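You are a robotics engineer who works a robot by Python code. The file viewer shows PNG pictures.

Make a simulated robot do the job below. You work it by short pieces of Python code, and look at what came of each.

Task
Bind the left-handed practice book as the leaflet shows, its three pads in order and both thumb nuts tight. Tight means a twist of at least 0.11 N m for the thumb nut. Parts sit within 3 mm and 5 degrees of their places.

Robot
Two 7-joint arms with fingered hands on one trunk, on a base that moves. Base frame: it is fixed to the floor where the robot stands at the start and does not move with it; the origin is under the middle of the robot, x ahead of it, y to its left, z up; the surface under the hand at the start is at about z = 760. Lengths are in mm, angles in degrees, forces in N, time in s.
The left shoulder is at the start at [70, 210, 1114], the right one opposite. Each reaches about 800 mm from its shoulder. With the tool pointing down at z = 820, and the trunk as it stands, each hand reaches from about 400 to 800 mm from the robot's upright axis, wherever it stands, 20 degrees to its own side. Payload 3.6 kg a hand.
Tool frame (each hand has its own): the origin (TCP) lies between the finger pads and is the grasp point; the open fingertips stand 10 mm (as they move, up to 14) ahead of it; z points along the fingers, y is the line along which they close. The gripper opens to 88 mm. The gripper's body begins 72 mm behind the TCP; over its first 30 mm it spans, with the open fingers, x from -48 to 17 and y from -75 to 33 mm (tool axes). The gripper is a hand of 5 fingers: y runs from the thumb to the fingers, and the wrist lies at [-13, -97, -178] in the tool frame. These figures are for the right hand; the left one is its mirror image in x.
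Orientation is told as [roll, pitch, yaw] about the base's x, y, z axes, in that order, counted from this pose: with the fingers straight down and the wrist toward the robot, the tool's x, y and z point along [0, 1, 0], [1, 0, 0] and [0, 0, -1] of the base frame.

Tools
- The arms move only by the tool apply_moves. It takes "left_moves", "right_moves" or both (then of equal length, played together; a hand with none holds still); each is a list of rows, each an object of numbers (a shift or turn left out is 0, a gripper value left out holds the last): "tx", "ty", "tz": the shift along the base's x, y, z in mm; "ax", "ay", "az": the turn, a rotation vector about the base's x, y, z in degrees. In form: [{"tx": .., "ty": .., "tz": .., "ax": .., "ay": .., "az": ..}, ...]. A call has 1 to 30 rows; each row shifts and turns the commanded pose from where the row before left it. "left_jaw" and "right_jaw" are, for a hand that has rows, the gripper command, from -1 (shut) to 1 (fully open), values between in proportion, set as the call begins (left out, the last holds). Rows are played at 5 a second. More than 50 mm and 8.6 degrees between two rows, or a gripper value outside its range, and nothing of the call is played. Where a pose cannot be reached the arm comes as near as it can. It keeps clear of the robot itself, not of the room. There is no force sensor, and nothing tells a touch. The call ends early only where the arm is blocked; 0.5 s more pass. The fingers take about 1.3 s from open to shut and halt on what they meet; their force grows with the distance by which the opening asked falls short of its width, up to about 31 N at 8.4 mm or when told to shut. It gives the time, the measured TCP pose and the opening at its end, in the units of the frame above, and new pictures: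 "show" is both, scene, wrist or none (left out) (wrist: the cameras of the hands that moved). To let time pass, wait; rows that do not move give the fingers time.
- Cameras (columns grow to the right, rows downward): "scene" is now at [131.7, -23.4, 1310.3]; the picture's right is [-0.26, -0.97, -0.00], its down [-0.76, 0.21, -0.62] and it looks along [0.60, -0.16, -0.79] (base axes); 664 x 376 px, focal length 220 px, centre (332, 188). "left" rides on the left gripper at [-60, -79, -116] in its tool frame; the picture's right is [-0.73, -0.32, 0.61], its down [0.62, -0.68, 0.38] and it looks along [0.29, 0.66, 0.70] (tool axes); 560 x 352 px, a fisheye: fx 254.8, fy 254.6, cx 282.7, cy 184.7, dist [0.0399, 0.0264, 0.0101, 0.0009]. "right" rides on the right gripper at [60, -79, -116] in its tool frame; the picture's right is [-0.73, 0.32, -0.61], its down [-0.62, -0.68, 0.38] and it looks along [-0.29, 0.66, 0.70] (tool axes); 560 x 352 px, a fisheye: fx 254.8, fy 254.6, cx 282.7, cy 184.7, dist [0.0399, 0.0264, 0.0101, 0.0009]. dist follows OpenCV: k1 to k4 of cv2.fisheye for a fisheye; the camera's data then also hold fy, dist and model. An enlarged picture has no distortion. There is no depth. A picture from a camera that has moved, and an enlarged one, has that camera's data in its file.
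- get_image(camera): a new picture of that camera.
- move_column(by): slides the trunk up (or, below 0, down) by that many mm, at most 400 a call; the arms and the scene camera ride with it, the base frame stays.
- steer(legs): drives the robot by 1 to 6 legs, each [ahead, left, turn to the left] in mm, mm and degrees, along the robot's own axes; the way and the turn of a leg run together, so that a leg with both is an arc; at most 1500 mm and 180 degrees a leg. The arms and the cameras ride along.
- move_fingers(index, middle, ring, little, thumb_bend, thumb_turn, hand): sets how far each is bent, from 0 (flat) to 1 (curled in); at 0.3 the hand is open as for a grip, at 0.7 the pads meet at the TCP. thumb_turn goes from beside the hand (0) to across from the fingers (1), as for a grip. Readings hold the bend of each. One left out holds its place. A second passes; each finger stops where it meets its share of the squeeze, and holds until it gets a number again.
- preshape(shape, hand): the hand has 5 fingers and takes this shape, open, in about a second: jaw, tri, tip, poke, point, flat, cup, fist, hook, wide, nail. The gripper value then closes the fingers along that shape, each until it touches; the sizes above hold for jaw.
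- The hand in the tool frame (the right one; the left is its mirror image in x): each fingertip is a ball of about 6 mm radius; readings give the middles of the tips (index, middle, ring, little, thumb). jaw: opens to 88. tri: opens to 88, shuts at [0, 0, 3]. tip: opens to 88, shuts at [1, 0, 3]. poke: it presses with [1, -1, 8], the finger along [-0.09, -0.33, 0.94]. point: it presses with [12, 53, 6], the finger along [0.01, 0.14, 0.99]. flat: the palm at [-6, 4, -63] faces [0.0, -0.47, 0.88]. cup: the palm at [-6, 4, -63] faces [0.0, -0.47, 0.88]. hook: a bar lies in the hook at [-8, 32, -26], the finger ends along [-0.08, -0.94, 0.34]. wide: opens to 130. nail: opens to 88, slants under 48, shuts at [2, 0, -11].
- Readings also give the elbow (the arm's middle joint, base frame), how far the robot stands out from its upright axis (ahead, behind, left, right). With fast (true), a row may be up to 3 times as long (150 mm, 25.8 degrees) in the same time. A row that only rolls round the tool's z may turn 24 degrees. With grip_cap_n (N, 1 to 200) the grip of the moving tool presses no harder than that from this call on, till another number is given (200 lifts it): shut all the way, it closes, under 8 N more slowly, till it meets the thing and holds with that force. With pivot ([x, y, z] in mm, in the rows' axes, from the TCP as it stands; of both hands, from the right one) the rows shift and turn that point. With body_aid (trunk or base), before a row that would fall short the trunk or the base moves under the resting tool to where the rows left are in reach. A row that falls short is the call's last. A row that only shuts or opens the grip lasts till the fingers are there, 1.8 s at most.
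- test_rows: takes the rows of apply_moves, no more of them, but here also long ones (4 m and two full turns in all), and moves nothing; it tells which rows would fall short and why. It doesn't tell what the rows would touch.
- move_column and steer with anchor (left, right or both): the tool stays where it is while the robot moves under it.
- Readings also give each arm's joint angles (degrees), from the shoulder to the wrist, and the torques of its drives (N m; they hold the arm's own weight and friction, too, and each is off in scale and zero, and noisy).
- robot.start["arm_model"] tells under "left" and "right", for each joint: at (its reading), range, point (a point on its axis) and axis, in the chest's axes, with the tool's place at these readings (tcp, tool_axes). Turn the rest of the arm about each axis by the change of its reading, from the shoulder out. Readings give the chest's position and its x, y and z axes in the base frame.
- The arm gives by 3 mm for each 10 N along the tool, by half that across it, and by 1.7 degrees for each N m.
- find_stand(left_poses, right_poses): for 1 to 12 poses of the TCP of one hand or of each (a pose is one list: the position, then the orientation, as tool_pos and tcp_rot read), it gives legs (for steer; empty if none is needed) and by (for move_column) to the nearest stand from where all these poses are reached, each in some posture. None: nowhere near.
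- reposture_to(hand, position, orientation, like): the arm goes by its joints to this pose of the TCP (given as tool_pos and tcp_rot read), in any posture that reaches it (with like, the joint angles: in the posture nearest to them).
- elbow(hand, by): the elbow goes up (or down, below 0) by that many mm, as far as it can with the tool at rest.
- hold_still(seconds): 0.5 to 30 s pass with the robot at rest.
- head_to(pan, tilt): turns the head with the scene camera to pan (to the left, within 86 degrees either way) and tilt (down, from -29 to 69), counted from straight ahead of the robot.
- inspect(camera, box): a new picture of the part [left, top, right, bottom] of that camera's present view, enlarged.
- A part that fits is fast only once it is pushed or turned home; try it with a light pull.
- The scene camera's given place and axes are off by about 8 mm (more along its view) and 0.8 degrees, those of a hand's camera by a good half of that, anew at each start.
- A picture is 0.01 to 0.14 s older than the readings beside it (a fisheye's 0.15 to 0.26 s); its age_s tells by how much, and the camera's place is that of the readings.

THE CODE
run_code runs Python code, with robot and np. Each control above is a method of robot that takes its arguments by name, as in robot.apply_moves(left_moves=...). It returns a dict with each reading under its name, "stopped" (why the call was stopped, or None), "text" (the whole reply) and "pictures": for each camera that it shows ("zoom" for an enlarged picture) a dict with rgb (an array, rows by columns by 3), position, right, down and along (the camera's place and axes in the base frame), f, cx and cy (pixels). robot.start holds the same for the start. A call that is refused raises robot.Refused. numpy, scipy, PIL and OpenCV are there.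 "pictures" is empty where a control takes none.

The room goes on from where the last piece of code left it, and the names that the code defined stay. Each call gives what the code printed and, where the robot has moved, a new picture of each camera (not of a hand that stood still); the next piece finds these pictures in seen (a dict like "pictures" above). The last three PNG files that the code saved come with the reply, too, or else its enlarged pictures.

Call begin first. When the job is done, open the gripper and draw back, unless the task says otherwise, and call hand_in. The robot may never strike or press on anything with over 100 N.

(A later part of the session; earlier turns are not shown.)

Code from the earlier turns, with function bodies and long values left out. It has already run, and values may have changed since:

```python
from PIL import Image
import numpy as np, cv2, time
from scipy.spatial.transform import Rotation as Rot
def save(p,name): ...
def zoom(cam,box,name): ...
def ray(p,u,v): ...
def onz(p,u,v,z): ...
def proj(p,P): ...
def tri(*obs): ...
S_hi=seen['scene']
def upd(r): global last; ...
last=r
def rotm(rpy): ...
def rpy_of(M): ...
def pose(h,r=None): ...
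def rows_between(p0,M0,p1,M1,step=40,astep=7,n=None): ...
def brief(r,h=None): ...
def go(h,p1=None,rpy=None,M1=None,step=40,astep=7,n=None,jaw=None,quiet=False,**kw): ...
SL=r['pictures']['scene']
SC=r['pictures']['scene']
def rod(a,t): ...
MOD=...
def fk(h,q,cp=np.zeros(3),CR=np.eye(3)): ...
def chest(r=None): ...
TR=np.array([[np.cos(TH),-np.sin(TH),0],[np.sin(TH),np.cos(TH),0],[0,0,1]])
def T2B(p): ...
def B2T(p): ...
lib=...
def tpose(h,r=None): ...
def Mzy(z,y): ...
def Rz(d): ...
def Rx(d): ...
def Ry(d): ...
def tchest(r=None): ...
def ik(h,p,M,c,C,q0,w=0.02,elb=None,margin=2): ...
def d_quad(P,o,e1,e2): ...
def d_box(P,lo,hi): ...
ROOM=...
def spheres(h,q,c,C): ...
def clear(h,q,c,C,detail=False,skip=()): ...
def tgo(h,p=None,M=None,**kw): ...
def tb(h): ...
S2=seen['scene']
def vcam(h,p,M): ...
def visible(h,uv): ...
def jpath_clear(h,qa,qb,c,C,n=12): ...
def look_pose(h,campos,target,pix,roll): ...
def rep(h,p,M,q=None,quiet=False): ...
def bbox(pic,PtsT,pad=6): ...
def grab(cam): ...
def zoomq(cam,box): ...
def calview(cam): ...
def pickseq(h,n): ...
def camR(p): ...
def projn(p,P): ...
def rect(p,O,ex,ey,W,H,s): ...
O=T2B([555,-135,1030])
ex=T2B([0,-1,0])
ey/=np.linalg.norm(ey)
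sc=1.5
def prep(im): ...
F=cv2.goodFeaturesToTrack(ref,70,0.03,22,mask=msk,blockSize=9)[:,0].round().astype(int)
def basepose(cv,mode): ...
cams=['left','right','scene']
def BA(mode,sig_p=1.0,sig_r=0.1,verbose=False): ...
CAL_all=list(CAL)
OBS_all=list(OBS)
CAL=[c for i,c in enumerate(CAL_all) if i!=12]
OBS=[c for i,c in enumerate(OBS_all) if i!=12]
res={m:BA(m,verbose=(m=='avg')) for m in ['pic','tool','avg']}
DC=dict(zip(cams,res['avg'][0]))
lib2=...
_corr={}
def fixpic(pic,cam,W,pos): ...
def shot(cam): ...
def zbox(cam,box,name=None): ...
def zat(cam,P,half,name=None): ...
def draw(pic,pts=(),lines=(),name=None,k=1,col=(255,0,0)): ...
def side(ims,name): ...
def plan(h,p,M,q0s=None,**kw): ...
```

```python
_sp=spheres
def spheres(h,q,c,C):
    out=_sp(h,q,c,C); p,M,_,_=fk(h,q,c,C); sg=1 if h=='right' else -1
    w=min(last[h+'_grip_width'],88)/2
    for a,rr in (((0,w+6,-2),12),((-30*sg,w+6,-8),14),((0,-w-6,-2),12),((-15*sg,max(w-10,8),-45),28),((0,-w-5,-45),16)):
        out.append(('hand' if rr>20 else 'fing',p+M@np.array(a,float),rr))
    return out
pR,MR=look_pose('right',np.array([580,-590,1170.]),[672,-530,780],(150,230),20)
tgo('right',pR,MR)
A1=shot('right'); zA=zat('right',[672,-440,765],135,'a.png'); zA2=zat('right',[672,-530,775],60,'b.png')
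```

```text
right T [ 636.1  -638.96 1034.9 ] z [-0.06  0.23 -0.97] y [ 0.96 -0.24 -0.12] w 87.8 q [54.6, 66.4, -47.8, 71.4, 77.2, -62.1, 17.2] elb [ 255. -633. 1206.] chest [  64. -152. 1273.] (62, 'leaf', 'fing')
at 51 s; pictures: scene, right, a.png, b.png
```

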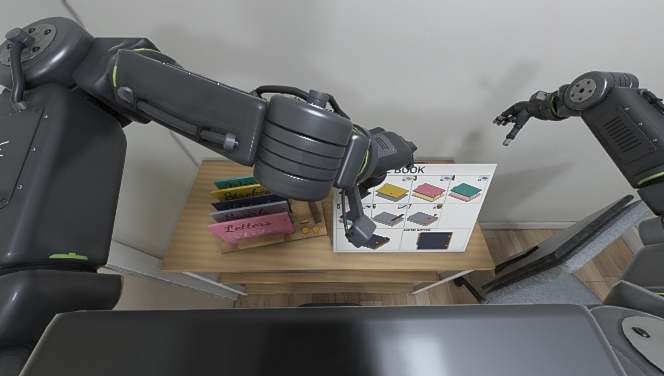

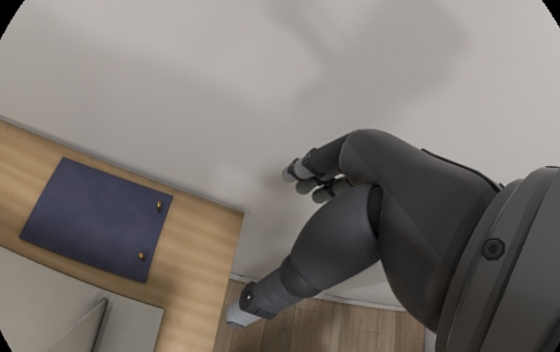

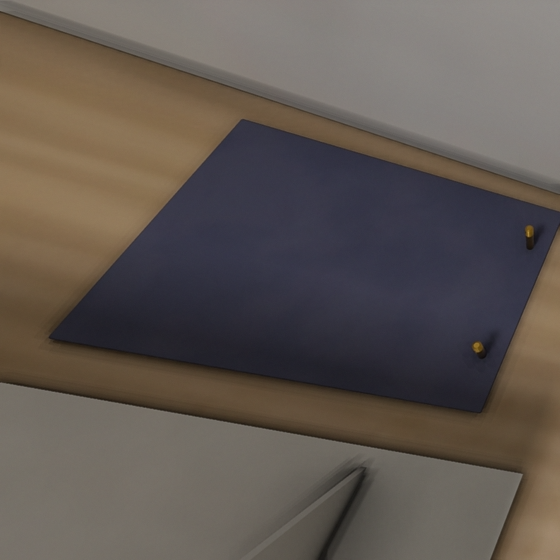

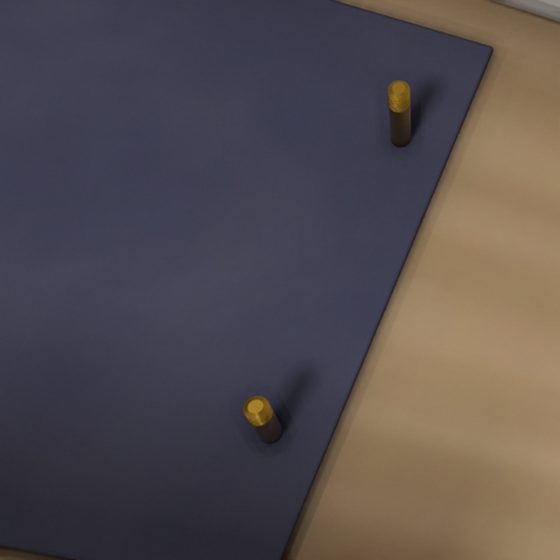

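```python
src=lib[lib.index('def clear'):lib.index('def tgo')].replace("chair=d_box(P,[100,-1200,0],[650,-760,1000])-r","chair=d_box(P,[0,-1300,0],[650,-900,930])-r")
exec(src)
for roll in (-20,0,20,40,60):
    pR,MR=look_pose('right',np.array([560,-700,1020.]),[672,-530,780],(170,170),roll); print(roll,pR,MR[:,2],MR[:,1]); plan('right',pR,MR)
```

```text
-20 [ 663.02 -673.56  910.53] [ 0.03  0.2  -0.98] [0.77 0.62 0.15]
[ 58.  43. -34.  14. 100. -67. -87.] err 34.9 elb [ 344. -559. 1170.] (48, 'wall', 'fing') path (44, 'wall', 'fing')
0 [ 646.37 -684.32  895.13] [-0.08  0.32 -0.94] [0.92 0.38 0.05]
[ 56.  44. -34.  14. 100. -64. -68.] err 36.2 elb [ 336. -563. 1163.] (64, 'wall', 'fing') path (54, 'wall', 'hand')
20 [ 625.06 -688.22  882.43] [-0.15  0.47 -0.87] [ 0.99  0.13 -0.1 ]
[ 53.  45. -34.  14.  99. -64. -49.] err 32.6 elb [ 328. -568. 1157.] (71, 'leaf', 'cam') path (61, 'wall', 'hand')
40 [ 601.68 -684.78  873.96] [-0.16  0.61 -0.78] [ 0.95 -0.11 -0.28]
[ 51.  46. -35.  14. 100. -65. -30.] err 24.5 elb [ 321. -571. 1152.] (79, 'leaf', 'cam') path (62, 'leaf', 'fing')
60 [ 579.04 -674.41  870.74] [-0.11  0.74 -0.67] [ 0.83 -0.3  -0.48]
[ 49.  47. -33.  14.  96. -69. -11.] err 12.7 elb [ 315. -574. 1147.] (85, 'leaf', 'fing') path (62, 'leaf', 'fing')
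at 51 s; pictures: none, as the robot has not moved
```

```python
pR,MR=look_pose('right',np.array([540,-700,1050.]),[672,-530,780],(170,170),30); plan('right',pR,MR)
tgo('right',[630,-700,1000],MR); tgo('right',pR,MR)
A2=shot('right'); zB=zat('right',[672,-440,765],150,'a.png'); zB2=zat('right',[672,-530,775],55,'b.png')
```

```text
[ 54.  48. -32.  14.  96. -69. -38.] err 10.6 elb [ 321. -579. 1167.] (101, 'leaf', 'cam') path (62, 'leaf', 'fing')
right T [ 629.74 -693.23 1007.1 ] z [-0.12  0.47 -0.87] y [ 0.98 -0.07 -0.17] w 87.8 q [73.1, 46.5, -36.5, 8.3, 84.7, -76.4, -32.5] elb [ 351. -571. 1224.] chest [  64. -153. 1267.] (72, 'wall', 'hand')
  ! right hand out of reach, approached as far as the arm can: row 3 (row 3: the arm is stretched; short by 10.0 mm and 3.0 degrees)
right T [ 612.38 -693.42  962.9 ] z [-0.12  0.49 -0.86] y [ 0.98 -0.06 -0.17] w 87.8 q [68.4, 45.9, -27.6, 5.2, 80.8, -75.1, -38.0] elb [ 346. -571. 1206.] chest [  64. -153. 1266.] (90, 'wall', 'hand')
  ! right hand out of reach, approached as far as the arm can: row 2 (row 2: the arm is stretched; short by 23.0 mm and 1.0 degrees)
at 56 s; pictures: scene, right, a.png, b.png
```

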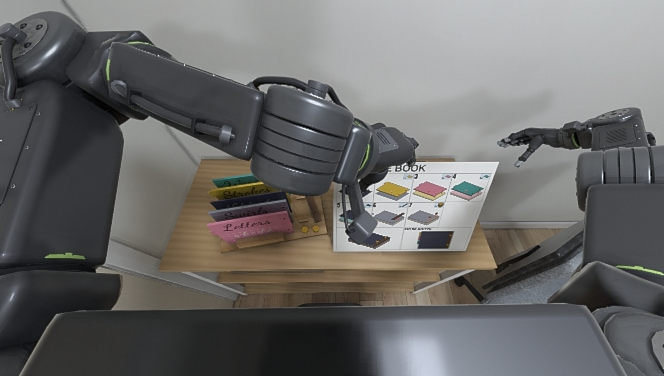

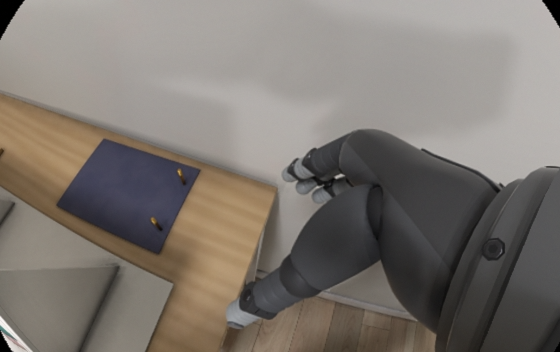

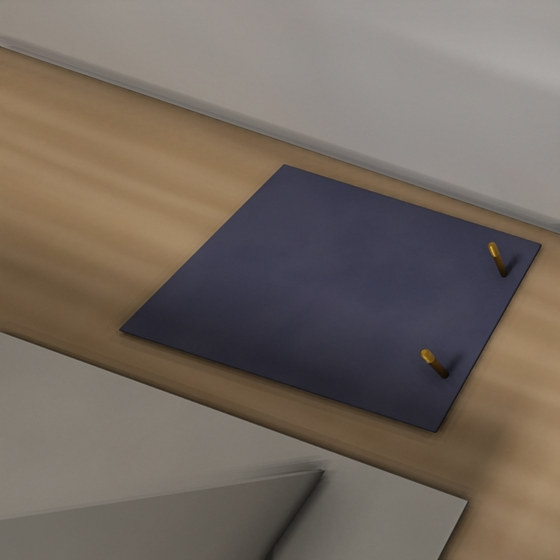

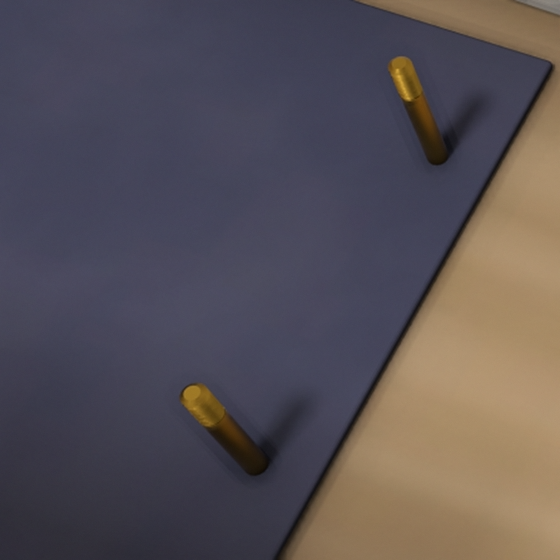

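```python
print('far tip',tri((zA2,399,88),(zB2,401,63)),'foot',tri((zA2,401,137),(zB2,437,155)))
print('near tip',tri((zA2,255.5,406),(zB2,193,392)),'foot',tri((zA2,270,431),(zB2,256,463)))
print('FL',tri((zA,242,119.5),(zB,284,164.5)),'NL',tri((zA,49,338),(zB,119.5,329.5)),'NR',tri((zA,481,411),(zB,437,431)),'FR',tri((zA2,492,47),(zB2,552,63)))
print('leaf base corner',tri((zA,522,474),(zB,468,502)))
print('table corner',tri((A1,244,213),(A2,277,187)))
for z,(u,v) in ((zA2,(399,88)),(zB2,(401,63))):
    o_,d_=ray(z,u,v); print(z['f'],z['position'])
print('post dia',27/zB2['f']*np.linalg.norm(zB2['position']-np.array([632,-535,790])),28/zA2['f']*np.linalg.norm(zA2['position']-np.array([632,-535,790])))
print('wall/table edge',onz(zA,0,12,760),onz(zA,559,195,760),onz(zB,0,46,760),onz(zB,559,232,760))
print('leaf base',onz(zA,0,383,762),onz(zB,0,333,762))
```

```text
far tip (array([ 713.4 , -536.56,  802.03]), [0.54, 0.54]) foot (array([ 713.39, -536.32,  763.31]), [0.28, 0.28])
near tip (array([ 633.41, -537.68,  801.8 ]), [0.58, 0.58]) foot (array([ 633.78, -537.03,  761.42]), [0.47, 0.47])
FL (array([ 743.53, -338.58,  760.89]), [0.27, 0.27]) NL (array([ 596.22, -340.47,  760.11]), [0.53, 0.53]) NR (array([ 600.8 , -550.82,  759.74]), [0.63, 0.63]) FR (array([ 747.18, -548.42,  761.88]), [0.45, 0.45])
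leaf base corner (array([ 570.36, -588.48,  759.43]), [0.68, 0.68])
table corner (array([ 758.25, -672.95,  765.8 ]), [1.03, 1.03])
1371.9 [ 584.43 -592.87 1169.48]
1598.3 [ 559.33 -695.07 1104.38]
post dia 6.084625452887149 7.894599281081309
wall/table edge [ 764.68 -201.08  760.  ] [ 760.99 -539.62  760.  ] [765.89 -69.71 760.  ] [ 763.81 -554.97  760.  ]
leaf base [ 572.4  -338.85  762.  ] [ 573.24 -285.85  762.  ]
at 56 s; pictures: none, as the robot has not moved
```

```python
POSTS=np.array([[633.5,-537.4,802],[713.4,-536.5,802]])
tgo('right',[520,-680,1130],Mzy([0.1,0.3,-0.95],[1,0,0]))
for roll in (-40,-20,0,20,40):
    pL,ML=look_pose('left',np.array([330,150,1130.]),[520,60,830],(400,170),roll); print(roll,pL,ML[:,2],ML[:,1]); plan('left',pL,ML,[last['left_joint angles'],[50,30,-50,110,0,0,0]])
```

```text
right T [ 611.93 -692.48  965.2 ] z [-0.12  0.49 -0.86] y [ 0.98 -0.06 -0.17] w 87.8 q [70.0, 45.5, -29.7, 3.4, 82.1, -75.2, -38.8] elb [ 348. -573. 1213.] chest [  64. -153. 1265.] (89, 'wall', 'hand')
  ! right hand out of reach, approached as far as the arm can: row 1 (row 1: joint 4 at its end (1 is at the shoulder); short by 36.0 mm and 4.0 degrees)
-40 [381.35 181.9  989.85] [ 0.05 -0.42 -0.91] [ 0.9   0.41 -0.14]
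[  82.  113. -112.  142.   47.  -38.   80.] err 1.5 elb [  38.  352. 1268.] (-39, 'lwall', 'elbow') path (-54, 'lwall', 'elbow')
[ 52. 111. -88. 142.  37. -31.  95.] err 1.5 elb [  69.  356. 1316.] (-43, 'lwall', 'elbow') path (-54, 'lwall', 'elbow')
-20 [ 403.15  188.47 1001.68] [ 0.03 -0.26 -0.96] [ 0.99  0.15 -0.01]
[  81.  110. -106.  140.   50.  -37.   60.] err 0.0 elb [  54.  357. 1270.] (-44, 'lwall', 'elbow') path (-54, 'lwall', 'elbow')
[ 49. 109. -81. 140.  41. -29.  75.] err 0.0 elb [  80.  358. 1318.] (-45, 'lwall', 'elbow') path (-53, 'lwall', 'elbow')
0 [ 424.47  186.45 1015.79] [ 0.07 -0.1  -0.99] [ 0.99 -0.14  0.08]
[  80.  107. -101.  139.   54.  -36.   40.] err 0.0 elb [  72.  361. 1270.] (-48, 'lwall', 'elbow') path (-53, 'lwall', 'elbow')
[ 44. 107. -72. 139.  46. -28.  53.] err 0.0 elb [  94.  360. 1318.] (-47, 'lwall', 'elbow') path (-53, 'lwall', 'elbow')
20 [ 442.76  176.07 1030.49] [ 0.14  0.05 -0.99] [ 0.9  -0.43  0.11]
[ 80. 103. -97. 138.  58. -37.  21.] err 0.0 elb [  91.  364. 1269.] (-51, 'lwall', 'elbow') path (-54, 'lwall', 'elbow')
[ 41. 105. -64. 138.  52. -29.  31.] err 0.0 elb [ 108.  362. 1314.] (-49, 'lwall', 'elbow') path (-53, 'lwall', 'elbow')
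40 [ 455.8   158.59 1043.99] [ 0.26  0.17 -0.95] [ 0.73 -0.68  0.08]
[ 81.  99. -95. 139.  61. -38.   3.] err 0.0 elb [ 111.  366. 1266.] (-53, 'lwall', 'elbow') path (-53, 'lwall', 'elbow')
[ 40. 101. -58. 139.  57. -32.  10.] err 0.0 elb [ 121.  364. 1303.] (-51, 'lwall', 'elbow') path (-53, 'lwall', 'elbow')
at 57 s; pictures: scene
```

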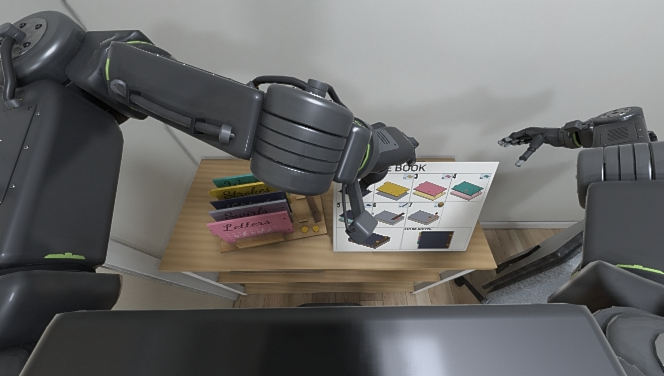

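```python
Mt=Mzy([0.1,0.3,-0.95],[1,0,0]); pt=[500,-690,1130]
q=plan('right',pt,Mt,[[55,66,-48,80,77,-62,17]])[0]
c,C=tchest()
if jpath_clear('right',last['right_joint angles'],q,c,C)[0]>40: rep('right',pt,Mt,q)
# left hand: a waiting pose high above the rack, handshake-like
for pt,Mt in (([430,-20,1130],Mzy([0,-1,0],[1,0,0])),([450,-60,1080],Mzy([0.3,-1,0],[1,0.3,0])),([480,-100,1080],Mzy([0.6,-0.8,0],[0.8,0.6,0]))):
    plan('left',pt,Mt,[last['left_joint angles'],[50,30,-50,110,0,0,0],[50,30,-50,110,-60,50,-90],[50,30,-50,110,60,-50,90]])
```

```text
[ 65. 101. -66.  89. 122. -50. -14.] err 0.0 elb [ 106. -668. 1290.] (160, 'leaf', 'fing') path (86, 'wall', 'fing')
right T [ 499.95 -688.99 1128.8 ] z [ 0.1   0.3  -0.95] y [ 0.99 -0.03  0.09] w 87.8 q [58.9, 101.9, -60.9, 89.6, 122.7, -50.0, -14.2] elb [ 105. -664. 1293.] chest [  63. -153. 1260.] (161, 'leaf', 'fing')
[  70.   88. -106.  139.   71.   22.   81.] err 0.0 elb [ 166.  365. 1240.] (-52, 'lwall', 'elbow') path (-52, 'lwall', 'elbow')
[ 31.  88. -66. 139.  69.  21.  83.] err 0.0 elb [ 162.  365. 1233.] (-52, 'lwall', 'elbow') path (-52, 'lwall', 'elbow')
[ -20.   31.   12.  139.  -85.   44. -139.] err 0.0 elb [  70.  221. 1005.] (12, 'handle', 'elbow') path (12, 'handle', 'elbow')
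[-17.  22.  15. 139.  92. -53.  42.] err 0.0 elb [ 74. 183. 984.] (50, 'handle', 'elbow') path (50, 'handle', 'elbow')
[-24.  25.  -5. 140.  55. -23.  59.] err 0.0 elb [ 42. 186. 994.] (53, 'handle', 'elbow') path (53, 'handle', 'elbow')
[-24.  28.  -7. 140.  50. -20.  65.] err 0.0 elb [  48.  203. 1001.] (35, 'handle', 'elbow') path (35, 'handle', 'elbow')
[ -24.   23.   -5.  140. -123.   25. -124.] err 0.0 elb [ 40. 179. 991.] (61, 'handle', 'elbow') path (59, 'handle', 'elbow')
[-23.  34. -10. 140.  40. -16.  77.] err 0.0 elb [  57.  226. 1012.] (11, 'handle', 'elbow') path (11, 'handle', 'elbow')
[-27.  -9. -14. 139.  16. -27.  62.] err 0.0 elb [ 18.   5. 979.] (87, 'leaf', 'fing') path (81, 'pads', 'elbow')
[-28. -12. -13. 139.  21. -28.  55.] err 0.0 elb [ 16. -10. 983.] (87, 'leaf', 'fing') path (80, 'pads', 'elbow')
[  56.   50. -107.  138.  -49.  -79. -170.] err 5.0 elb [ 310.  274. 1132.] (-8, 'handle', 'elbow') path (-8, 'handle', 'elbow')
[-26.  -3. -17. 139.   6. -25.  75.] err 0.0 elb [ 23.  34. 973.] (87, 'leaf', 'fing') path (82, 'pads', 'elbow')
at 60 s; pictures: scene, right
```

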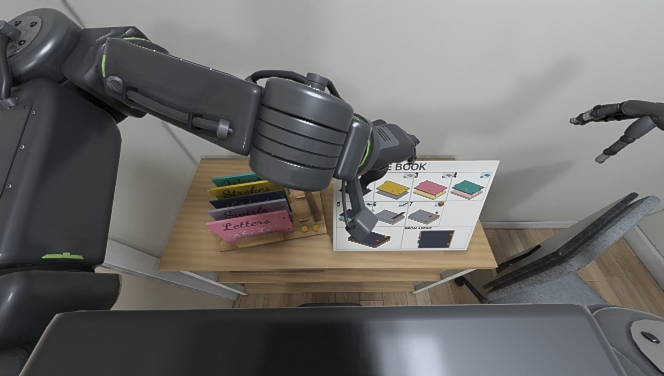

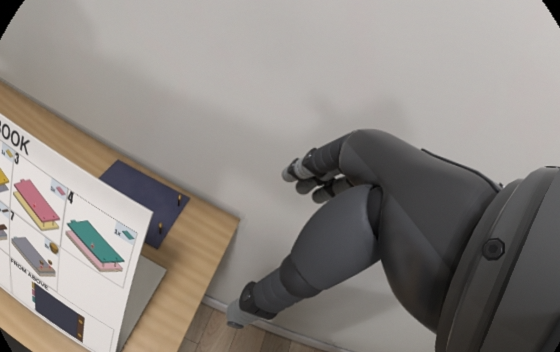

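```python
print('handle',B2T(tri((S2,122,270),(SC,180,238))[0]),B2T(tri((S2,80,265),(SC,183,291))[0]),B2T(tri((SC,200,245),(S_hi,126,358))[0]),B2T(tri((SC,183,291),(SL,298,291))[0]))
lib3='''
def selfclear(h,q,qo,c,C):
    o='left' if h=='right' else 'right'
    S=[s for s in spheres(h,q,c,C)][3:]; So=spheres(o,qo,c,C)[2:]
    P=np.array([s[1] for s in S]);r=np.array([s[2] for s in S]);Po=np.array([s[1] for s in So]);ro=np.array([s[2] for s in So])
    d=np.linalg.norm(P[:,None]-Po[None],axis=2)-r[:,None]-ro[None]
    Pc=(P-c)@C
    db=np.minimum(d_box(Pc,[-120,-120,-900],[150,120,70]),d_box(Pc,[-30,-80,70],[150,80,280]))-r
    return round(float(d.min())),round(float(db.min()))
def jcheck(h,qb,qa=None,n=14):
    c,C=tchest(); qa=np.array(last[h+'_joint angles'] if qa is None else qa,float); qb=np.array(qb,float); o='left' if h=='right' else 'right'
    sc=np.array([selfclear(h,qa+(qb-qa)*t,last[o+'_joint angles'],c,C) for t in np.linspace(0,1,n)]).min(0)
    return jpath_clear(h,qa,qb,c,C,n),sc
def jgo(h,q,minc=25,quiet=False):
    ck=jcheck(h,q)
    if ck[0][0]<minc: raise Exception('path too near: '+str(ck))
    c,C=tchest(); p,M,_,_=fk(h,q,c,C); return rep(h,p,M,q,quiet)
'''
exec(lib3)
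c,C=tchest()
for q in ([15,20,-5,130,0,0,0],[20,20,0,130,30,-30,60],[30,22,0,128,45,-30,60]):
    p,M,pts,_=fk('left',q,c,C); print(p,M[:,2],M[:,1],pts[3],pts[5],clear('left',q,c,C),jcheck('left',q))
```

```text
handle [356.02 792.76 526.25] [ 164.63  180.83 1271.98] [275.21 449.35 893.28] [140.18 398.75 950.89]
[ 569.57   22.72 1325.  ] [ 0.96 -0.1   0.28] [-0.29 -0.34  0.89] [233.76 161.77 988.7 ] [ 428.12   85.15 1193.71] (71, 'handle', 'elbow') ((71, 'handle', 'elbow'), array([241,  19]))
[ 590.84   13.94 1310.84] [ 0.63 -0.77  0.06] [0.56 0.5  0.66] [256.86 164.11 999.55] [ 431.06  107.31 1227.82] (69, 'handle', 'elbow') ((69, 'handle', 'elbow'), array([240,  19]))
[ 571.41    1.38 1382.66] [ 0.46 -0.87  0.18] [0.6  0.45 0.66] [ 298.36  174.01 1028.69] [ 440.11  115.1  1277.92] (59, 'handle', 'elbow') ((59, 'handle', 'elbow'), array([240,  19]))
at 60 s; pictures: none, as the robot has not moved
```

```python
jgo('left',[20,20,0,130,30,-30,60])
r=upd(robot.head_to(pan=20,tilt=50))
S3=shot('scene'); zS3=zat('scene',[520,60,830],130,'a.png'); zS3b=zat('scene',[530,-70,770],75,'b.png')
```

```text
Traceback (most recent call last):
  File "code28", line 2, in <module>
    jgo('left',[20,20,0,130,30,-30,60])
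    ~~~^^^^^^^^^^^^^^^^^^^^^^^^^^^^^^^^
  File "code14", line 6, in rep
    r=upd(robot.reposture_to(**a))
          ~~~~~~~~~~~~~~~~~~^^^^^
Refused: it found no way there; nothing moved
at 60 s; pictures: scene
```

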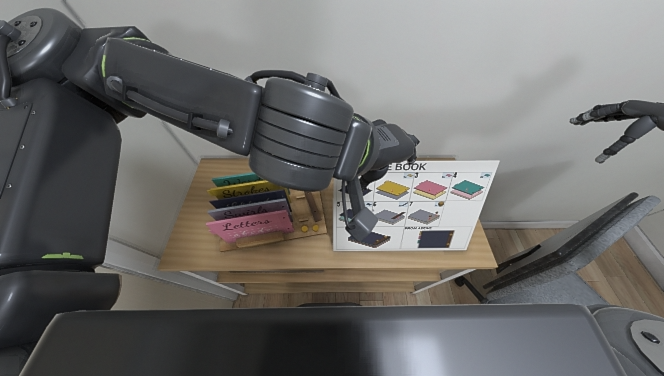

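```python
def jgo(h,q,minc=25,quiet=False,dmax=35):
    ck=jcheck(h,q)
    if ck[0][0]<minc: raise Exception('path too near: '+str(ck))
    qa=np.array(last[h+'_joint angles']);q=np.array(q,float);n=int(np.ceil(np.abs(q-qa).max()/dmax)) or 1
    for i in range(1,n+1):
        qq=qa+(q-qa)*i/n; c,C=tchest(); p,M,_,_=fk(h,qq,c,C); r=rep(h,p,M,qq,True)
        if r['stopped']: break
    if not quiet: tb(h)
    return r
jgo('left',[20,20,0,130,30,-30,60])
r=upd(robot.head_to(pan=20,tilt=50))
S3=shot('scene'); zS3=zat('scene',[520,60,830],130,'a.png'); zS3b=zat('scene',[530,-70,770],75,'b.png')
```

```text
left T [ 590.31   17.57 1310.4 ] z [ 0.63 -0.77  0.06] y [0.56 0.51 0.66] w 87.8 q [70.6, 71.7, -76.4, 130.3, 133.6, 44.6, -3.6] elb [ 251.  342. 1230.] chest [  62. -153. 1264.] (-28, 'lwall', 'elbow')
at 68 s; pictures: scene, left, a.png, b.png
```

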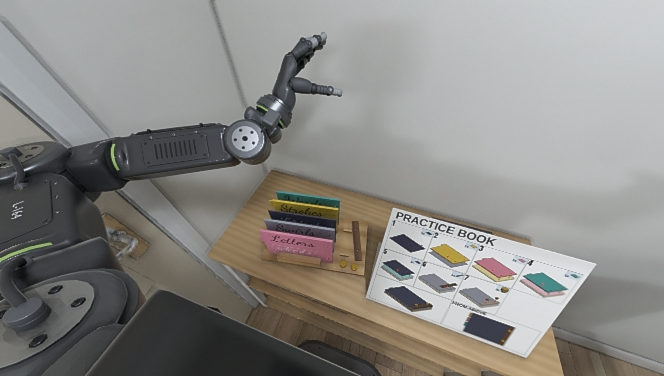

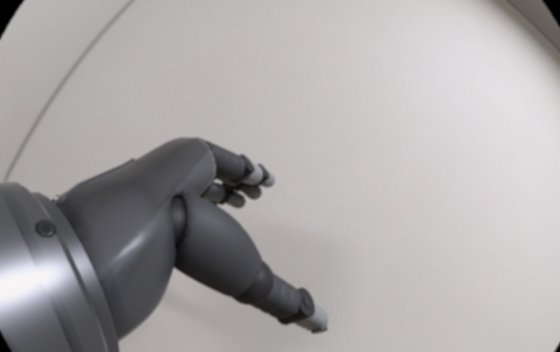

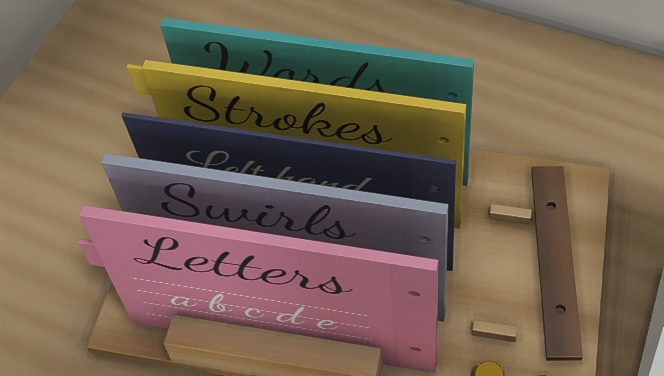

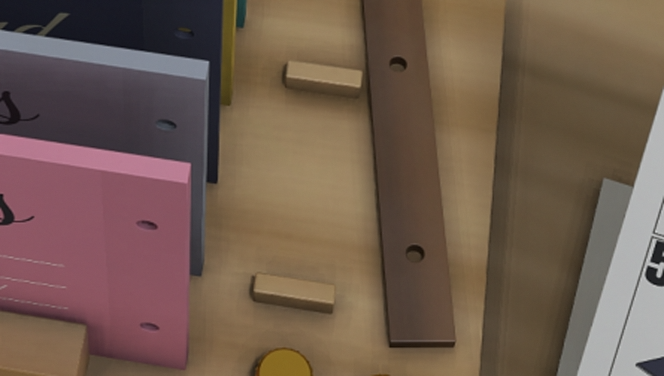

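```python
print(last['stands out'],last['left_joint torques'])
r=upd(robot.steer(legs=[[0,-120,0]])); tb('left');tb('right'); print(last['stands out'],last['left_joint torques'])
r=upd(robot.head_to(pan=50,tilt=45)); S4=shot('scene'); save(S4,'a.png')
```

```text
[581.0, 267.0, 559.0, 655.0] [11.03, 2.28, 8.05, 0.41, -0.63, 0.16, -0.11]
left T [ 589.54 -103.71 1309.6 ] z [ 0.63 -0.77  0.06] y [0.56 0.51 0.66] w 87.8 q [70.7, 71.6, -76.4, 130.3, 133.7, 44.6, -3.6] elb [ 249.  222. 1227.] chest [  62. -269. 1265.] (89, 'lwall', 'elbow')
right T [ 497.26 -809.65 1131.1 ] z [ 0.1   0.3  -0.95] y [ 0.99 -0.04  0.09] w 87.8 q [60.1, 101.6, -62.6, 89.4, 122.7, -49.6, -14.6] elb [ 101. -786. 1298.] chest [  62. -269. 1265.] (201, 'chair', 'fing')
[581.0, 267.0, 560.0, 654.0] [10.97, 2.02, 7.75, -0.04, -0.7, 0.1, -0.04]
at 72 s; pictures: scene, right, left, a.png
```

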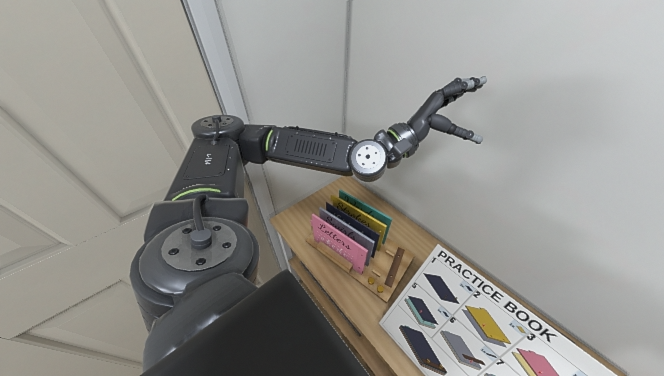

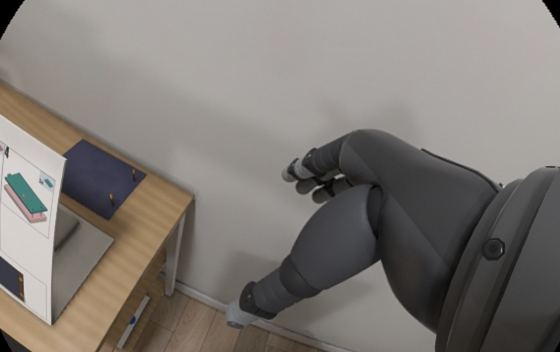

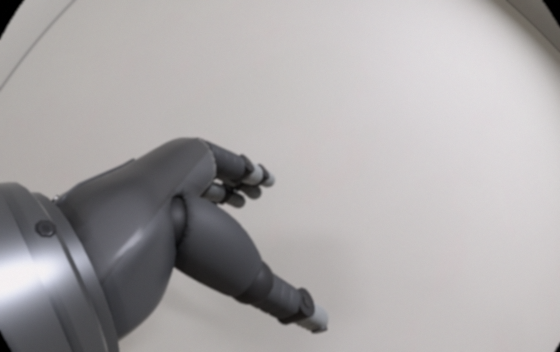

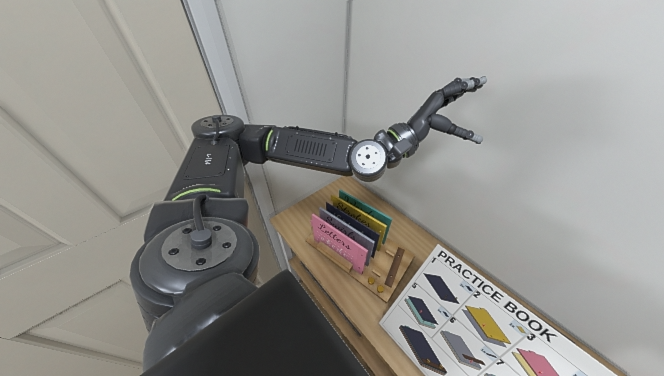

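```python
def tofix(pic,cam='scene'):
    R=camR(pic); d=DC[cam]; pos=np.array(pic['position'])+R@d[:3]; R2=R@Rot.from_rotvec(d[3:],degrees=True).as_matrix()
    return fixpic(pic,cam,R2@R.T,pos)
SLf=tofix(SL);SCf=tofix(SC);S2f=tofix(S2)
def vline(*obs):
    A=[];b=[]
    for p,u,v in obs:
        o_,d=ray(p,u,v); n=np.array([-d[1],d[0]]);n/=np.linalg.norm(n);A.append(n);b.append(n@o_[:2])
    return np.linalg.lstsq(np.array(A),np.array(b),rcond=None)[0]
print('corner',vline((S4,349,20),(S4,345,150),(SLf,550,10),(SLf,445,228),(S2f,130,58),(S2f,205,155)))
print('frame near edge',vline((S4,183,2),(S4,215,100),(SLf,367,5),(SLf,345,300)))
print('frame far edge',vline((S4,214,2),(S4,247,110),(SLf,406,5),(SLf,365,270)))
r=upd(robot.elbow(hand='left',by=-200)); tb('left')
```

```text
corner [774.15 397.11]
frame near edge [311.16 396.96]
frame far edge [373.15 386.91]
left T [ 591.09 -104.59 1310.8 ] z [ 0.63 -0.77  0.06] y [0.56 0.5  0.66] w 87.8 q [23.3, 47.3, -16.7, 130.3, 163.4, 25.0, -55.4] elb [ 242.  159. 1081.] chest [  61. -271. 1265.] (73, 'handle', 'elbow')
  ! left hand out of reach, approached as far as the arm can: row 1
at 74 s; pictures: scene
```

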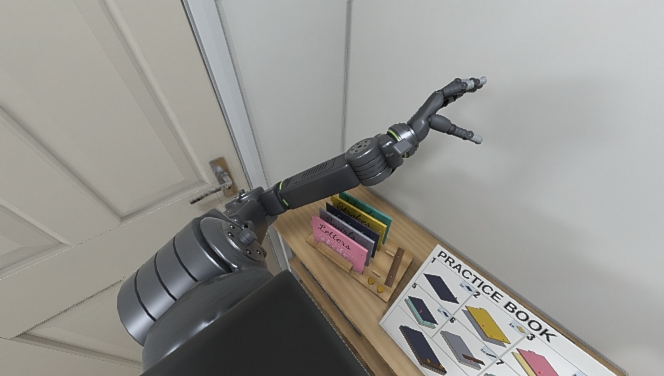

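```python
ROOM['wall']=770; ROOM['lwall']=387
r=upd(robot.move_column(by=-120)); r=upd(robot.head_to(pan=35,tilt=40))
S5=shot('scene'); zS5=zat('scene',[520,60,835],130,'a.png'); zS5b=zat('scene',[545,-70,770],95,'b.png'); tb('left'); tb('right')
```

```text
left T [ 590.81 -105.44 1189.7 ] z [ 0.63 -0.77  0.06] y [0.56 0.51 0.66] w 87.8 q [23.4, 47.4, -16.8, 130.3, 163.3, 25.1, -55.3] elb [241. 162. 962.] chest [  61. -270. 1144.] (72, 'handle', 'elbow')
right T [ 497.68 -811.1  1010.4 ] z [ 0.1   0.3  -0.95] y [ 0.99 -0.03  0.09] w 87.8 q [59.7, 101.6, -62.3, 89.4, 122.8, -49.5, -14.6] elb [ 103. -787. 1174.] chest [  61. -270. 1144.] (90, 'chair', 'fing')
at 77 s; pictures: scene, right, left, a.png, b.png
```

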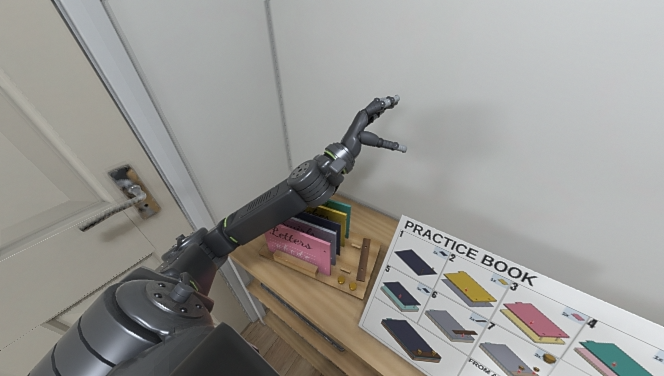

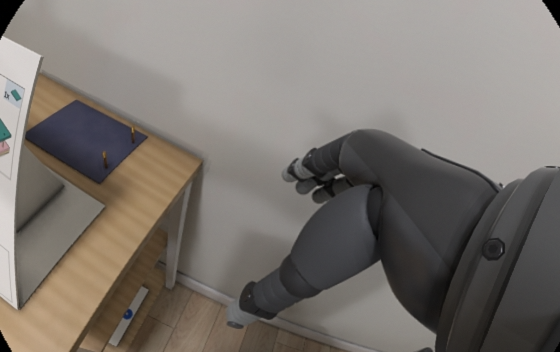

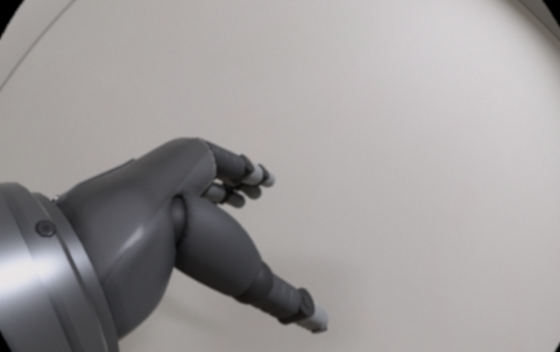

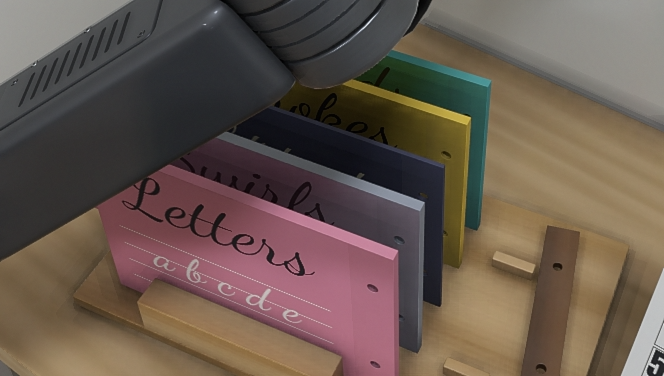

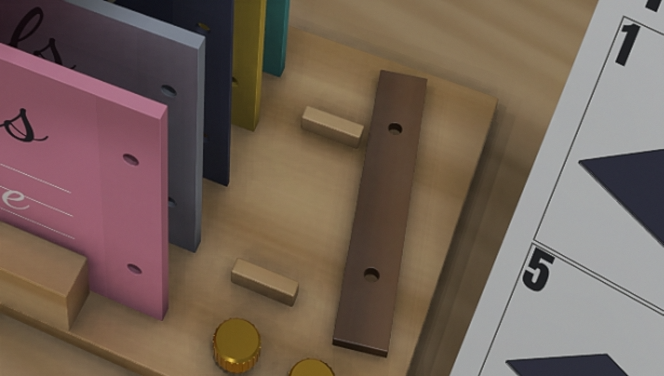

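```python
for n,a,b,l in (('pink',(438,266),(392,259),(80,214)),('pinkB',(439,259),(398,251),(84,207)),('grey',(447,210),(419,203),(102,162)),('navy',(455,163),(442,165),(121,116)),('yellow',(466,104),(467,122),(141,67)),('yellowB',(466,98),(471,116),(145,60)),('teal',(473,64),(488,86),(160,24))):
    X,e=tri((zS3,*a),(zS5,*b)); L=onz(zS3,*l,X[2]); print(n,X,e,L,np.linalg.norm(L-X).round(1),np.degrees(np.arctan2(-(L-X)[0],(L-X)[1])).round(1))
print('pink holes',tri((zS3b,146,225),(zS5b,130,160)),tri((zS3b,149,326),(zS5b,134,269)),'pink bottom',tri((zS3b,185,368),(zS5b,163,320)))
print('strip holes',tri((zS3b,398,64),(zS5b,395,128)),tri((zS3b,415,253),(zS5b,372,273)))
print('strip near',tri((zS3b,390,341),(zS5b,333,339)),tri((zS3b,455,341),(zS5b,387,347)))
print('rack FR',tri((zS3,610,169),(zS5,628,244)),'NL',tri((zS3,87,347),(zS5,74,295)))
print('nut',tri((zS3b,286,366),(zS5b,237,339)))
print('hole dia',21/zS5b['f']*np.linalg.norm(zS5b['position']-np.array([470,-10,880])),17/zS5b['f']*np.linalg.norm(zS5b['position']-np.array([520,-95,775])),'nut dia',48/zS5b['f']*np.linalg.norm(zS5b['position']-np.array([470,-60,780])))
```

```text
pink [447.7  -40.23 916.5 ] [1.31, 1.31] [411.27 166.04 916.5 ] 209.5 10.0
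pinkB [453.15 -39.55 915.9 ] [0.4, 0.4] [416.3  166.59 915.9 ] 209.4 10.1
grey [478.43 -35.89 927.49] [0.09, 0.09] [441.21 166.26 927.49] 205.6 10.4
navy [513.02 -29.2  921.67] [0.04, 0.04] [476.81 175.48 921.67] 207.9 10.0
yellow [560.64 -19.44 911.61] [1.78, 1.78] [520.27 188.22 911.61] 211.6 11.0
yellowB [566.95 -17.94 909.97] [1.05, 1.05] [527.19 189.52 909.97] 211.2 10.8
teal [592.48 -14.64 913.16] [0.53, 0.53] [555.41 193.17 913.16] 211.1 10.1
pink holes (array([444.3 , -27.38, 881.46]), [0.01, 0.01]) (array([444.29, -27.53, 801.34]), [0.01, 0.01]) pink bottom (array([447.55, -40.01, 766.24]), [0.16, 0.16])
strip holes (array([589.  , -80.82, 775.24]), [0.13, 0.13]) (array([ 513.56, -107.98,  776.32]), [0.36, 0.36])
strip near (array([ 479.5 , -107.83,  771.67]), [0.02, 0.02]) (array([ 483.44, -130.43,  782.07]), [0.58, 0.58])
rack FR (array([ 632.95, -114.4 ,  776.78]), [0.08, 0.08]) NL (array([385.72, 187.06, 767.43]), [0.43, 0.43])
nut (array([455.06, -74.84, 776.58]), [1.15, 1.15])
hole dia 8.889490059784896 8.249414362738424 nut dia 22.63509303762226
at 77 s; pictures: none, as the robot has not moved
```

```python
ROOM['pads']=([410,-42,760],[600,205,918])
def frame(X,Y):
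    X=np.array(X,float);X/=np.linalg.norm(X);Y=np.array(Y,float);Y=Y-X*(X@Y);Y/=np.linalg.norm(Y);return np.array([X,Y,np.cross(X,Y)]).T
def GL(d=18,Y0=3,a=12): return np.array([-105+d,Y0,0.]),Mzy([np.cos(np.radians(a)),np.sin(np.radians(a)),0],[0,0,-1])
def GR(d=15,X0=0,b=25): return np.array([X0,74-d,0.]),Mzy([-np.sin(np.radians(b)),-np.cos(np.radians(b)),0],[0,0,-1])
def onpage(Pc,Fp,G): return np.array(Pc,float)+Fp@G[0],Fp@G[1]
FB=frame([0.015,-1,0],[1,0.015,0]); PB=np.array([672,-444,808.])
def swivels(h,p,M,c,C,q0,n=13,span=90):
    q,e=ik(h,p,M,c,C,q0)
    if e>1: return []
    out=[]
    pts=fk(h,q,c,C)[2]; ax=pts[5]-pts[1];ax/=np.linalg.norm(ax)
    for sgn in (1,-1):
        qq=q.copy()
        for a in np.linspace(0,sgn*span,n//2+1)[(0 if sgn==1 else 1):]:
            el=pts[1]+Rot.from_rotvec(ax*np.radians(a)).apply(pts[3]-pts[1])
            qq,e=ik(h,p,M,c,C,qq,w=0.002,elb=el)
            if e<1: out.append((a,qq.copy()))
    out.sort(key=lambda x:x[0]); return [o[1] for o in out]
def jmargin(h,q):
    rg=MOD[h]['rng']; return float(np.minimum(q-rg[:,0],rg[:,1]-q).min())
def armclear(h,q,c,C):
    S=[s for s in spheres(h,q,c,C) if s[0] in('upper','elbow','fore')];P=np.array([s[1] for s in S]);r=np.array([s[2] for s in S])
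    return round(float(min((d_quad(P,*ROOM['leaf'])-r).min(),(d_box(P,*ROOM['pads'])-r).min(),(ROOM['wall']-P[:,0]-r).min(),(ROOM['lwall']-P[:,1]-r).min())))
pl,Ml=onpage(PB,FB,GL())
print(pl,Ml)
for hd in (0,-15,-30):
  cu=328-(125*np.cos(np.radians(hd))+140*abs(np.sin(np.radians(hd)))+100)
  for cv in (-330,-250,-170):
    for cz in (1050,1130,1210):
      c=np.array([cu,cv,cz]);C=Rz(hd)
      Q=swivels('left',pl,Ml,c,C,[70,30,-100,70,-15,30,-100])
      if not Q: print(hd,cv,cz,None); continue
      cl=[armclear('left',q,c,C) for q in Q]; i=int(np.argmax([min(a,2*jmargin('left',q)+20) for a,q in zip(cl,Q)]))
      print(hd,round(cu),cv,cz,cl,Q[i].round(),fk('left',Q[i],c,C)[2][3].round())
print(clear('left',Q[i],c,C,True))
```

```text
[ 673.69 -356.96  808.  ] [[-0.97  0.    0.22]
 [-0.22  0.   -0.97]
 [ 0.   -1.    0.  ]]
0 103 -330 1050 [-21, -47, -61, -63, -21, 5, 3, -8, -15, -15, -15, -15, -15] [  84.   32. -108.   85.  -48.   25.  -56.] [ 444.   20. 1012.]
0 103 -330 1130 [-29, -20, -42, -26, 0, 3, -3, -11, -19, -19, -19, -19, -20] [  71.   28. -102.   75.  -48.   25.  -67.] [ 437.    2. 1031.]
0 103 -330 1210 [-39, -31, -24, -19, -15, -14, -16, -20, -27, -31, -31, -31, -31] [ 58.  22. -95.  59. -44.  29. -83.] [ 421.  -33. 1052.]
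0 103 -250 1050 [-54, -71, -85, -51, -20, 5, 12, -1, -9, -9, -9, -9, -9] [  94.   14. -125.   80.  -10.   14.  -77.] [ 474.   16. 1057.]
0 103 -250 1130 [-28, -49, -49, -21, -4, 12, 6, -3, -12, -12, -12, -12, -12] [  73.   16. -106.   69.  -49.   20.  -60.] [ 458.   19. 1033.]
0 103 -250 1210 [-28, -21, -14, -9, -6, -6, -9, -13, -19, -22, -22, -22, -22] [ 53.  10. -84.  51. -65.  31. -70.] [ 419.  -16. 1028.]
0 103 -170 1050 [-71, -86, -73, -39, -16, 3, 15, 3, -4, -4, -4, -4, -4] [  93.    1. -126.   69.   -8.   14.  -73.] [ 478.   23. 1051.]
0 103 -170 1130 [-50, -52, -33, -17, -2, 14, 9, 0, -8, -8, -8, -8, -8] [  73.    2. -109.   57.  -46.   19.  -58.] [ 462.   24. 1031.]
0 103 -170 1210 [-23, -19, -15, -12, -11, -11, -12, -15, -18, -20, -20, -20, -20] [ 54.  -7. -85.  32. -60.  31. -75.] [ 417.  -25. 1037.]
-15 71 -330 1050 [-18, -45, -62, -67, -22, 5, 5, -7, -7, -7, -7, -7, -7] [  82.   53. -105.   92.  -52.   24.  -54.] [ 449.   23. 1013.]
-15 71 -330 1130 [-30, -18, -45, -30, -1, 5, 0, -9, -15, -15, -15, -15, -15] [ 66.  48. -95.  83. -51.  24. -66.] [ 444.    6. 1034.]
-15 71 -330 1210 [-42, -31, -22, -15, -11, -10, -12, -17, -26, -29, -29, -29, -29] [ 52.  40. -86.  68. -45.  26. -83.] [ 431.  -25. 1057.]
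-15 71 -250 1050 [-54, -75, -91, -54, -20, 5, 15, 1, 0, 0, 0, 0, 0] [  97.   35. -129.   88.  -10.   11.  -80.] [ 488.   19. 1065.]
-15 71 -250 1130 [-27, -51, -58, -25, -5, 15, 10, 0, -7, -7, -7, -7, -7] [  71.   36. -102.   78.  -54.   18.  -56.] [ 471.   27. 1037.]
-15 71 -250 1210 [-27, -16, -8, -2, 1, 1, -2, -7, -16, -20, -20, -20, -20] [ 48.  29. -75.  62. -69.  28. -65.] [ 431.   -1. 1026.]
-15 71 -170 1050 [-78, -96, -82, -42, -16, 5, 20, 6, 3, 3, 3, 3, 3] [  96.   21. -129.   79.   -5.    9.  -77.] [ 499.   27. 1064.]
-15 71 -170 1130 [-53, -69, -45, -23, -3, 13, 15, 5, -3, -3, -3, -3, -3] [  81.   20. -122.   69.   -9.   10.  -83.] [ 494.   18. 1070.]
-15 71 -170 1210 [-16, -7, -1, 4, 5, 5, 1, -4, -11, -14, -14, -14, -14] [ 53.  16. -80.  51. -67.  25. -63.] [ 442.    7. 1031.]
-30 50 -330 1050 [-12, -27, -51, -65, -40, -4, 8, 1, 1, 1, 1, 1, 1] [  96.   73. -124.   99.  -34.   19.  -70.] [ 457.   10. 1045.]
-30 50 -330 1130 [-34, -19, -39, -30, 0, 4, -1, -9, -11, -11, -11, -11, -11] [ 46.  68. -75.  90. -52.  23. -68.] [ 444.    4. 1038.]
-30 50 -330 1210 [-43, -33, -22, -15, -11, -10, -12, -18, -24, -24, -24, -24, -24] [ 36.  58. -69.  75. -41.  25. -87.] [ 439.  -25. 1067.]
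-30 50 -250 1050 [-49, -72, -89, -61, -21, 5, 16, 10, 10, 10, 10, 10, 10] [ 103.   57. -135.   97.  -12.    9.  -81.] [ 497.   20. 1070.]
-30 50 -250 1130 [-19, -48, -64, -30, -7, 15, 13, 3, -2, -2, -2, -2, -2] [ 61.  58. -91.  87. -60.  16. -52.] [ 478.   30. 1040.]
-30 50 -250 1210 [-31, -16, -12, 1, 5, 5, 2, -4, -12, -14, -14, -14, -14] [ 33.  46. -57.  73. -73.  27. -62.] [ 438.    6. 1026.]
-30 50 -170 1050 [-80, -101, -94, -49, -19, 5, 23, 13, 13, 13, 13, 13, 13] [ 100.   43. -134.   90.   -4.    5.  -81.] [ 518.   30. 1073.]
-30 50 -170 1130 [-52, -70, -58, -29, -7, 13, 20, 9, 3, 3, 3, 3, 3] [  81.   42. -120.   80.   -8.    6.  -87.] [ 515.   24. 1079.]
-30 50 -170 1210 [-19, -23, -12, -2, 12, 14, 10, 3, -6, -9, -9, -9, -9] [ 53.  38. -87.  65. -54.  15. -64.] [ 478.   19. 1056.]
{'wall': (35, 'cam'), 'lwall': (301, 'elbow'), 'leaf': (14, 'fore'), 'pads': (25, 'fore'), 'table': (-16, 'fing'), 'chair': (530, 'fing'), 'handle': (248, 'upper')}
at 77 s; pictures: none, as the robot has not moved
```

```python
def padpts():
    # the five pads as rectangles
    X=np.array([0.177,-0.984,0]);Z=np.array([-0.984,-0.177,0]); return X,Z
RX,RZ=padpts(); TRC={'pink':np.array([450.5,-40,916.])}
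for i,n in enumerate(['pink','grey','navy','yellow','teal']): TRC[n]=np.array([450.5,-40,916.])-RZ*36.5*i
def dpads(P,names=('pink','grey','navy','teal')):
    return np.min([d_quad(P,TRC[n],-RX*215,np.array([0,0,-148.]))-3.5 for n in names],axis=0)
def armclear(h,q,c,C,det=False):
    S=[s for s in spheres(h,q,c,C) if s[0] in('upper','elbow','fore','wrist','cam')];P=np.array([s[1] for s in S]);r=np.array([s[2] for s in S])
    v=[(d_quad(P,*ROOM['leaf'])-r).min(),(dpads(P)-r).min(),(ROOM['wall']-P[:,0]-r).min(),(ROOM['lwall']-P[:,1]-r).min()]
    return np.round(v) if det else round(float(min(v)))
for s_ in (0,50,100,150):
  for a,Y0 in ((0,-10),(6,0),(12,3)):
    pl,Ml=onpage(PB+[0,s_,0],FB,GL(a=a,Y0=Y0)); best=None
    for hd,cv,cz in ((-15,-200,1080),(-30,-170,1080),(-30,-100,1080),(-30,-170,1160),(-30,-250,1130),(-15,-250,1160)):
      cu=328-(125*np.cos(np.radians(hd))+140*abs(np.sin(np.radians(hd)))+100)
      c=np.array([cu,cv,cz]);C=Rz(hd)
      for q in swivels('left',pl,Ml,c,C,[75,30,-110,70,-15,20,-80],n=9,span=40):
        S=[s for s in spheres('left',q,c,C) if s[0] in('upper','elbow','fore','wrist')];P=np.array([s[1] for s in S]);r=np.array([s[2] for s in S])
        sc_=min((d_quad(P,*ROOM['leaf'])-r).min(),(dpads(P)-r).min())
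        if best is None or sc_>best[0]: best=(sc_,hd,cv,cz,armclear('left',q,c,C,True),q.round())
    print(s_,a,best[1:])
```

```text
0 0 (-30, -100, 1080, array([ 36.,  41.,  21., 277.]), array([  92.,   30., -130.,   72.,    6.,   19.,  -94.]))
0 6 (-30, -100, 1080, array([ 37.,  34.,  24., 277.]), array([  89.,   33., -123.,   74.,  -16.,   12.,  -73.]))
0 12 (-30, -100, 1080, array([ 32.,  31.,  35., 271.]), array([  86.,   35., -117.,   78.,  -65.,    8.,  -24.]))
50 0 (-30, -170, 1160, array([ 44.,  41.,  21., 313.]), array([  89.,   38., -145.,   74.,   42.,   28., -135.]))
50 6 (-30, -170, 1160, array([ 41.,  42.,  24., 311.]), array([  89.,   39., -145.,   76.,   53.,   23., -142.]))
50 12 (-30, -170, 1160, array([ 40.,  37.,  35., 291.]), array([  86.,   43., -137.,   80.,   58.,   14., -149.]))
100 0 (-15, -250, 1160, array([ 71.,   6.,  21., 298.]), array([  88.,   34., -145.,   71.,   29.,   37., -130.]))
100 6 (-15, -250, 1160, array([ 70.,   5.,  24., 294.]), array([  89.,   35., -145.,   74.,   35.,   31., -133.]))
100 12 (-15, -250, 1160, array([ 64.,   6.,  35., 289.]), array([  90.,   36., -145.,   78.,   45.,   25., -140.]))
150 0 (-30, -170, 1160, array([122., -14.,  21., 237.]), array([  90.,   53., -145.,   78.,   29.,   33., -134.]))
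150 6 (-30, -170, 1160, array([119., -21.,  24., 233.]), array([  90.,   54., -145.,   81.,   37.,   28., -137.]))
150 12 (-30, -170, 1160, array([111., -32.,  35., 228.]), array([  91.,   55., -145.,   85.,   49.,   22., -146.]))
at 77 s; pictures: none, as the robot has not moved
```

```python
r=upd(robot.move_column(by=220)); r=upd(robot.steer(legs=[[-200,0,0]])); r=upd(robot.head_to(pan=0,tilt=35)); tb('left'); tb('right')
c,C=tchest()
FH=frame([0,-1,0],[0,0,1])
for rel in ([520,0,-250],[560,-30,-280]):
    Pc=c+C@np.array(rel)
    pl,Ml=onpage(Pc,C@FH,GL(a=6,Y0=0)); pr,Mr=onpage(Pc,C@FH,GR())
    print(rel)
    for q in swivels('left',pl,Ml,c,C,[40,40,-60,100,-70,30,-130],n=7,span=45): print(' L',q.round(),(C.T@(fk('left',q,c,C)[2][3]-c)).round())
    for q in swivels('right',pr,Mr,c,C,[60,60,-60,110,70,-50,20],n=7,span=45): print(' R',q.round(),(C.T@(fk('right',q,c,C)[2][3]-c)).round())
```

```text
left T [ 391.55 -105.33 1409.8 ] z [ 0.63 -0.77  0.06] y [0.56 0.51 0.66] w 87.8 q [23.9, 47.5, -17.0, 130.3, 163.5, 25.3, -55.2] elb [  42.  161. 1179.] chest [-137. -271. 1363.] (108, 'handle', 'elbow')
right T [ 301.63 -808.79 1231.  ] z [ 0.1   0.3  -0.95] y [ 0.99 -0.04  0.09] w 87.8 q [60.2, 101.6, -62.4, 89.4, 122.6, -49.8, -14.5] elb [ -99. -786. 1393.] chest [-137. -271. 1363.] (298, 'chair', 'fing')
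[520, 0, -250]
 L [  11.  -13.   23.   92. -103.   76. -170.] [ 152.  153. -290.]
 L [   9.   -7.   17.   92.  -98.   69. -169.] [ 142.  182. -297.]
 L [   7.    3.    6.   92.  -88.   58. -168.] [ 133.  232. -301.]
 L [   7.   14.   -5.   92.  -77.   47. -170.] [ 131.  282. -293.]
 L [   7.   14.   -5.   92.  -76.   47. -170.] [ 131.  284. -293.]
 L [   7.   14.   -6.   93.  -76.   47. -170.] [ 132.  286. -292.]
 L [   7.   15.   -6.   93.  -76.   46. -170.] [ 132.  287. -292.]
 R [ 102.   33. -111.  113.   51.  -50.  108.] [ 336. -353.   47.]
 R [ 87.  36. -94. 113.  49. -60.  98.] [ 333. -364.  -12.]
 R [ 72.  35. -76. 113.  46. -69.  88.] [ 326. -360.  -73.]
 R [ 59.  30. -60. 113.  41. -78.  79.] [ 314. -341. -129.]
 R [ 57.  29. -58. 113.  40. -79.  77.] [ 311. -337. -138.]
 R [ 57.  29. -58. 113.  40. -79.  77.] [ 311. -337. -138.]
 R [ 57.  29. -58. 113.  40. -79.  77.] [ 311. -337. -138.]
[560, -30, -280]
 R [  99.   35. -113.  105.   52.  -42.  101.] [ 334. -361.   31.]
 R [ 85.  38. -95. 105.  50. -51.  90.] [ 327. -373.  -25.]
 R [ 70.  37. -77. 105.  47. -60.  81.] [ 317. -370.  -81.]
 R [ 57.  33. -60. 105.  42. -69.  71.] [ 305. -353. -134.]
 R [ 47.  26. -45. 105.  36. -77.  61.] [ 290. -322. -180.]
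 R [ 44.  23. -41. 105.  34. -79.  58.] [ 284. -309. -194.]
 R [ 43.  23. -41. 105.  34. -79.  58.] [ 284. -309. -194.]
at 84 s; pictures: scene, right, left
```

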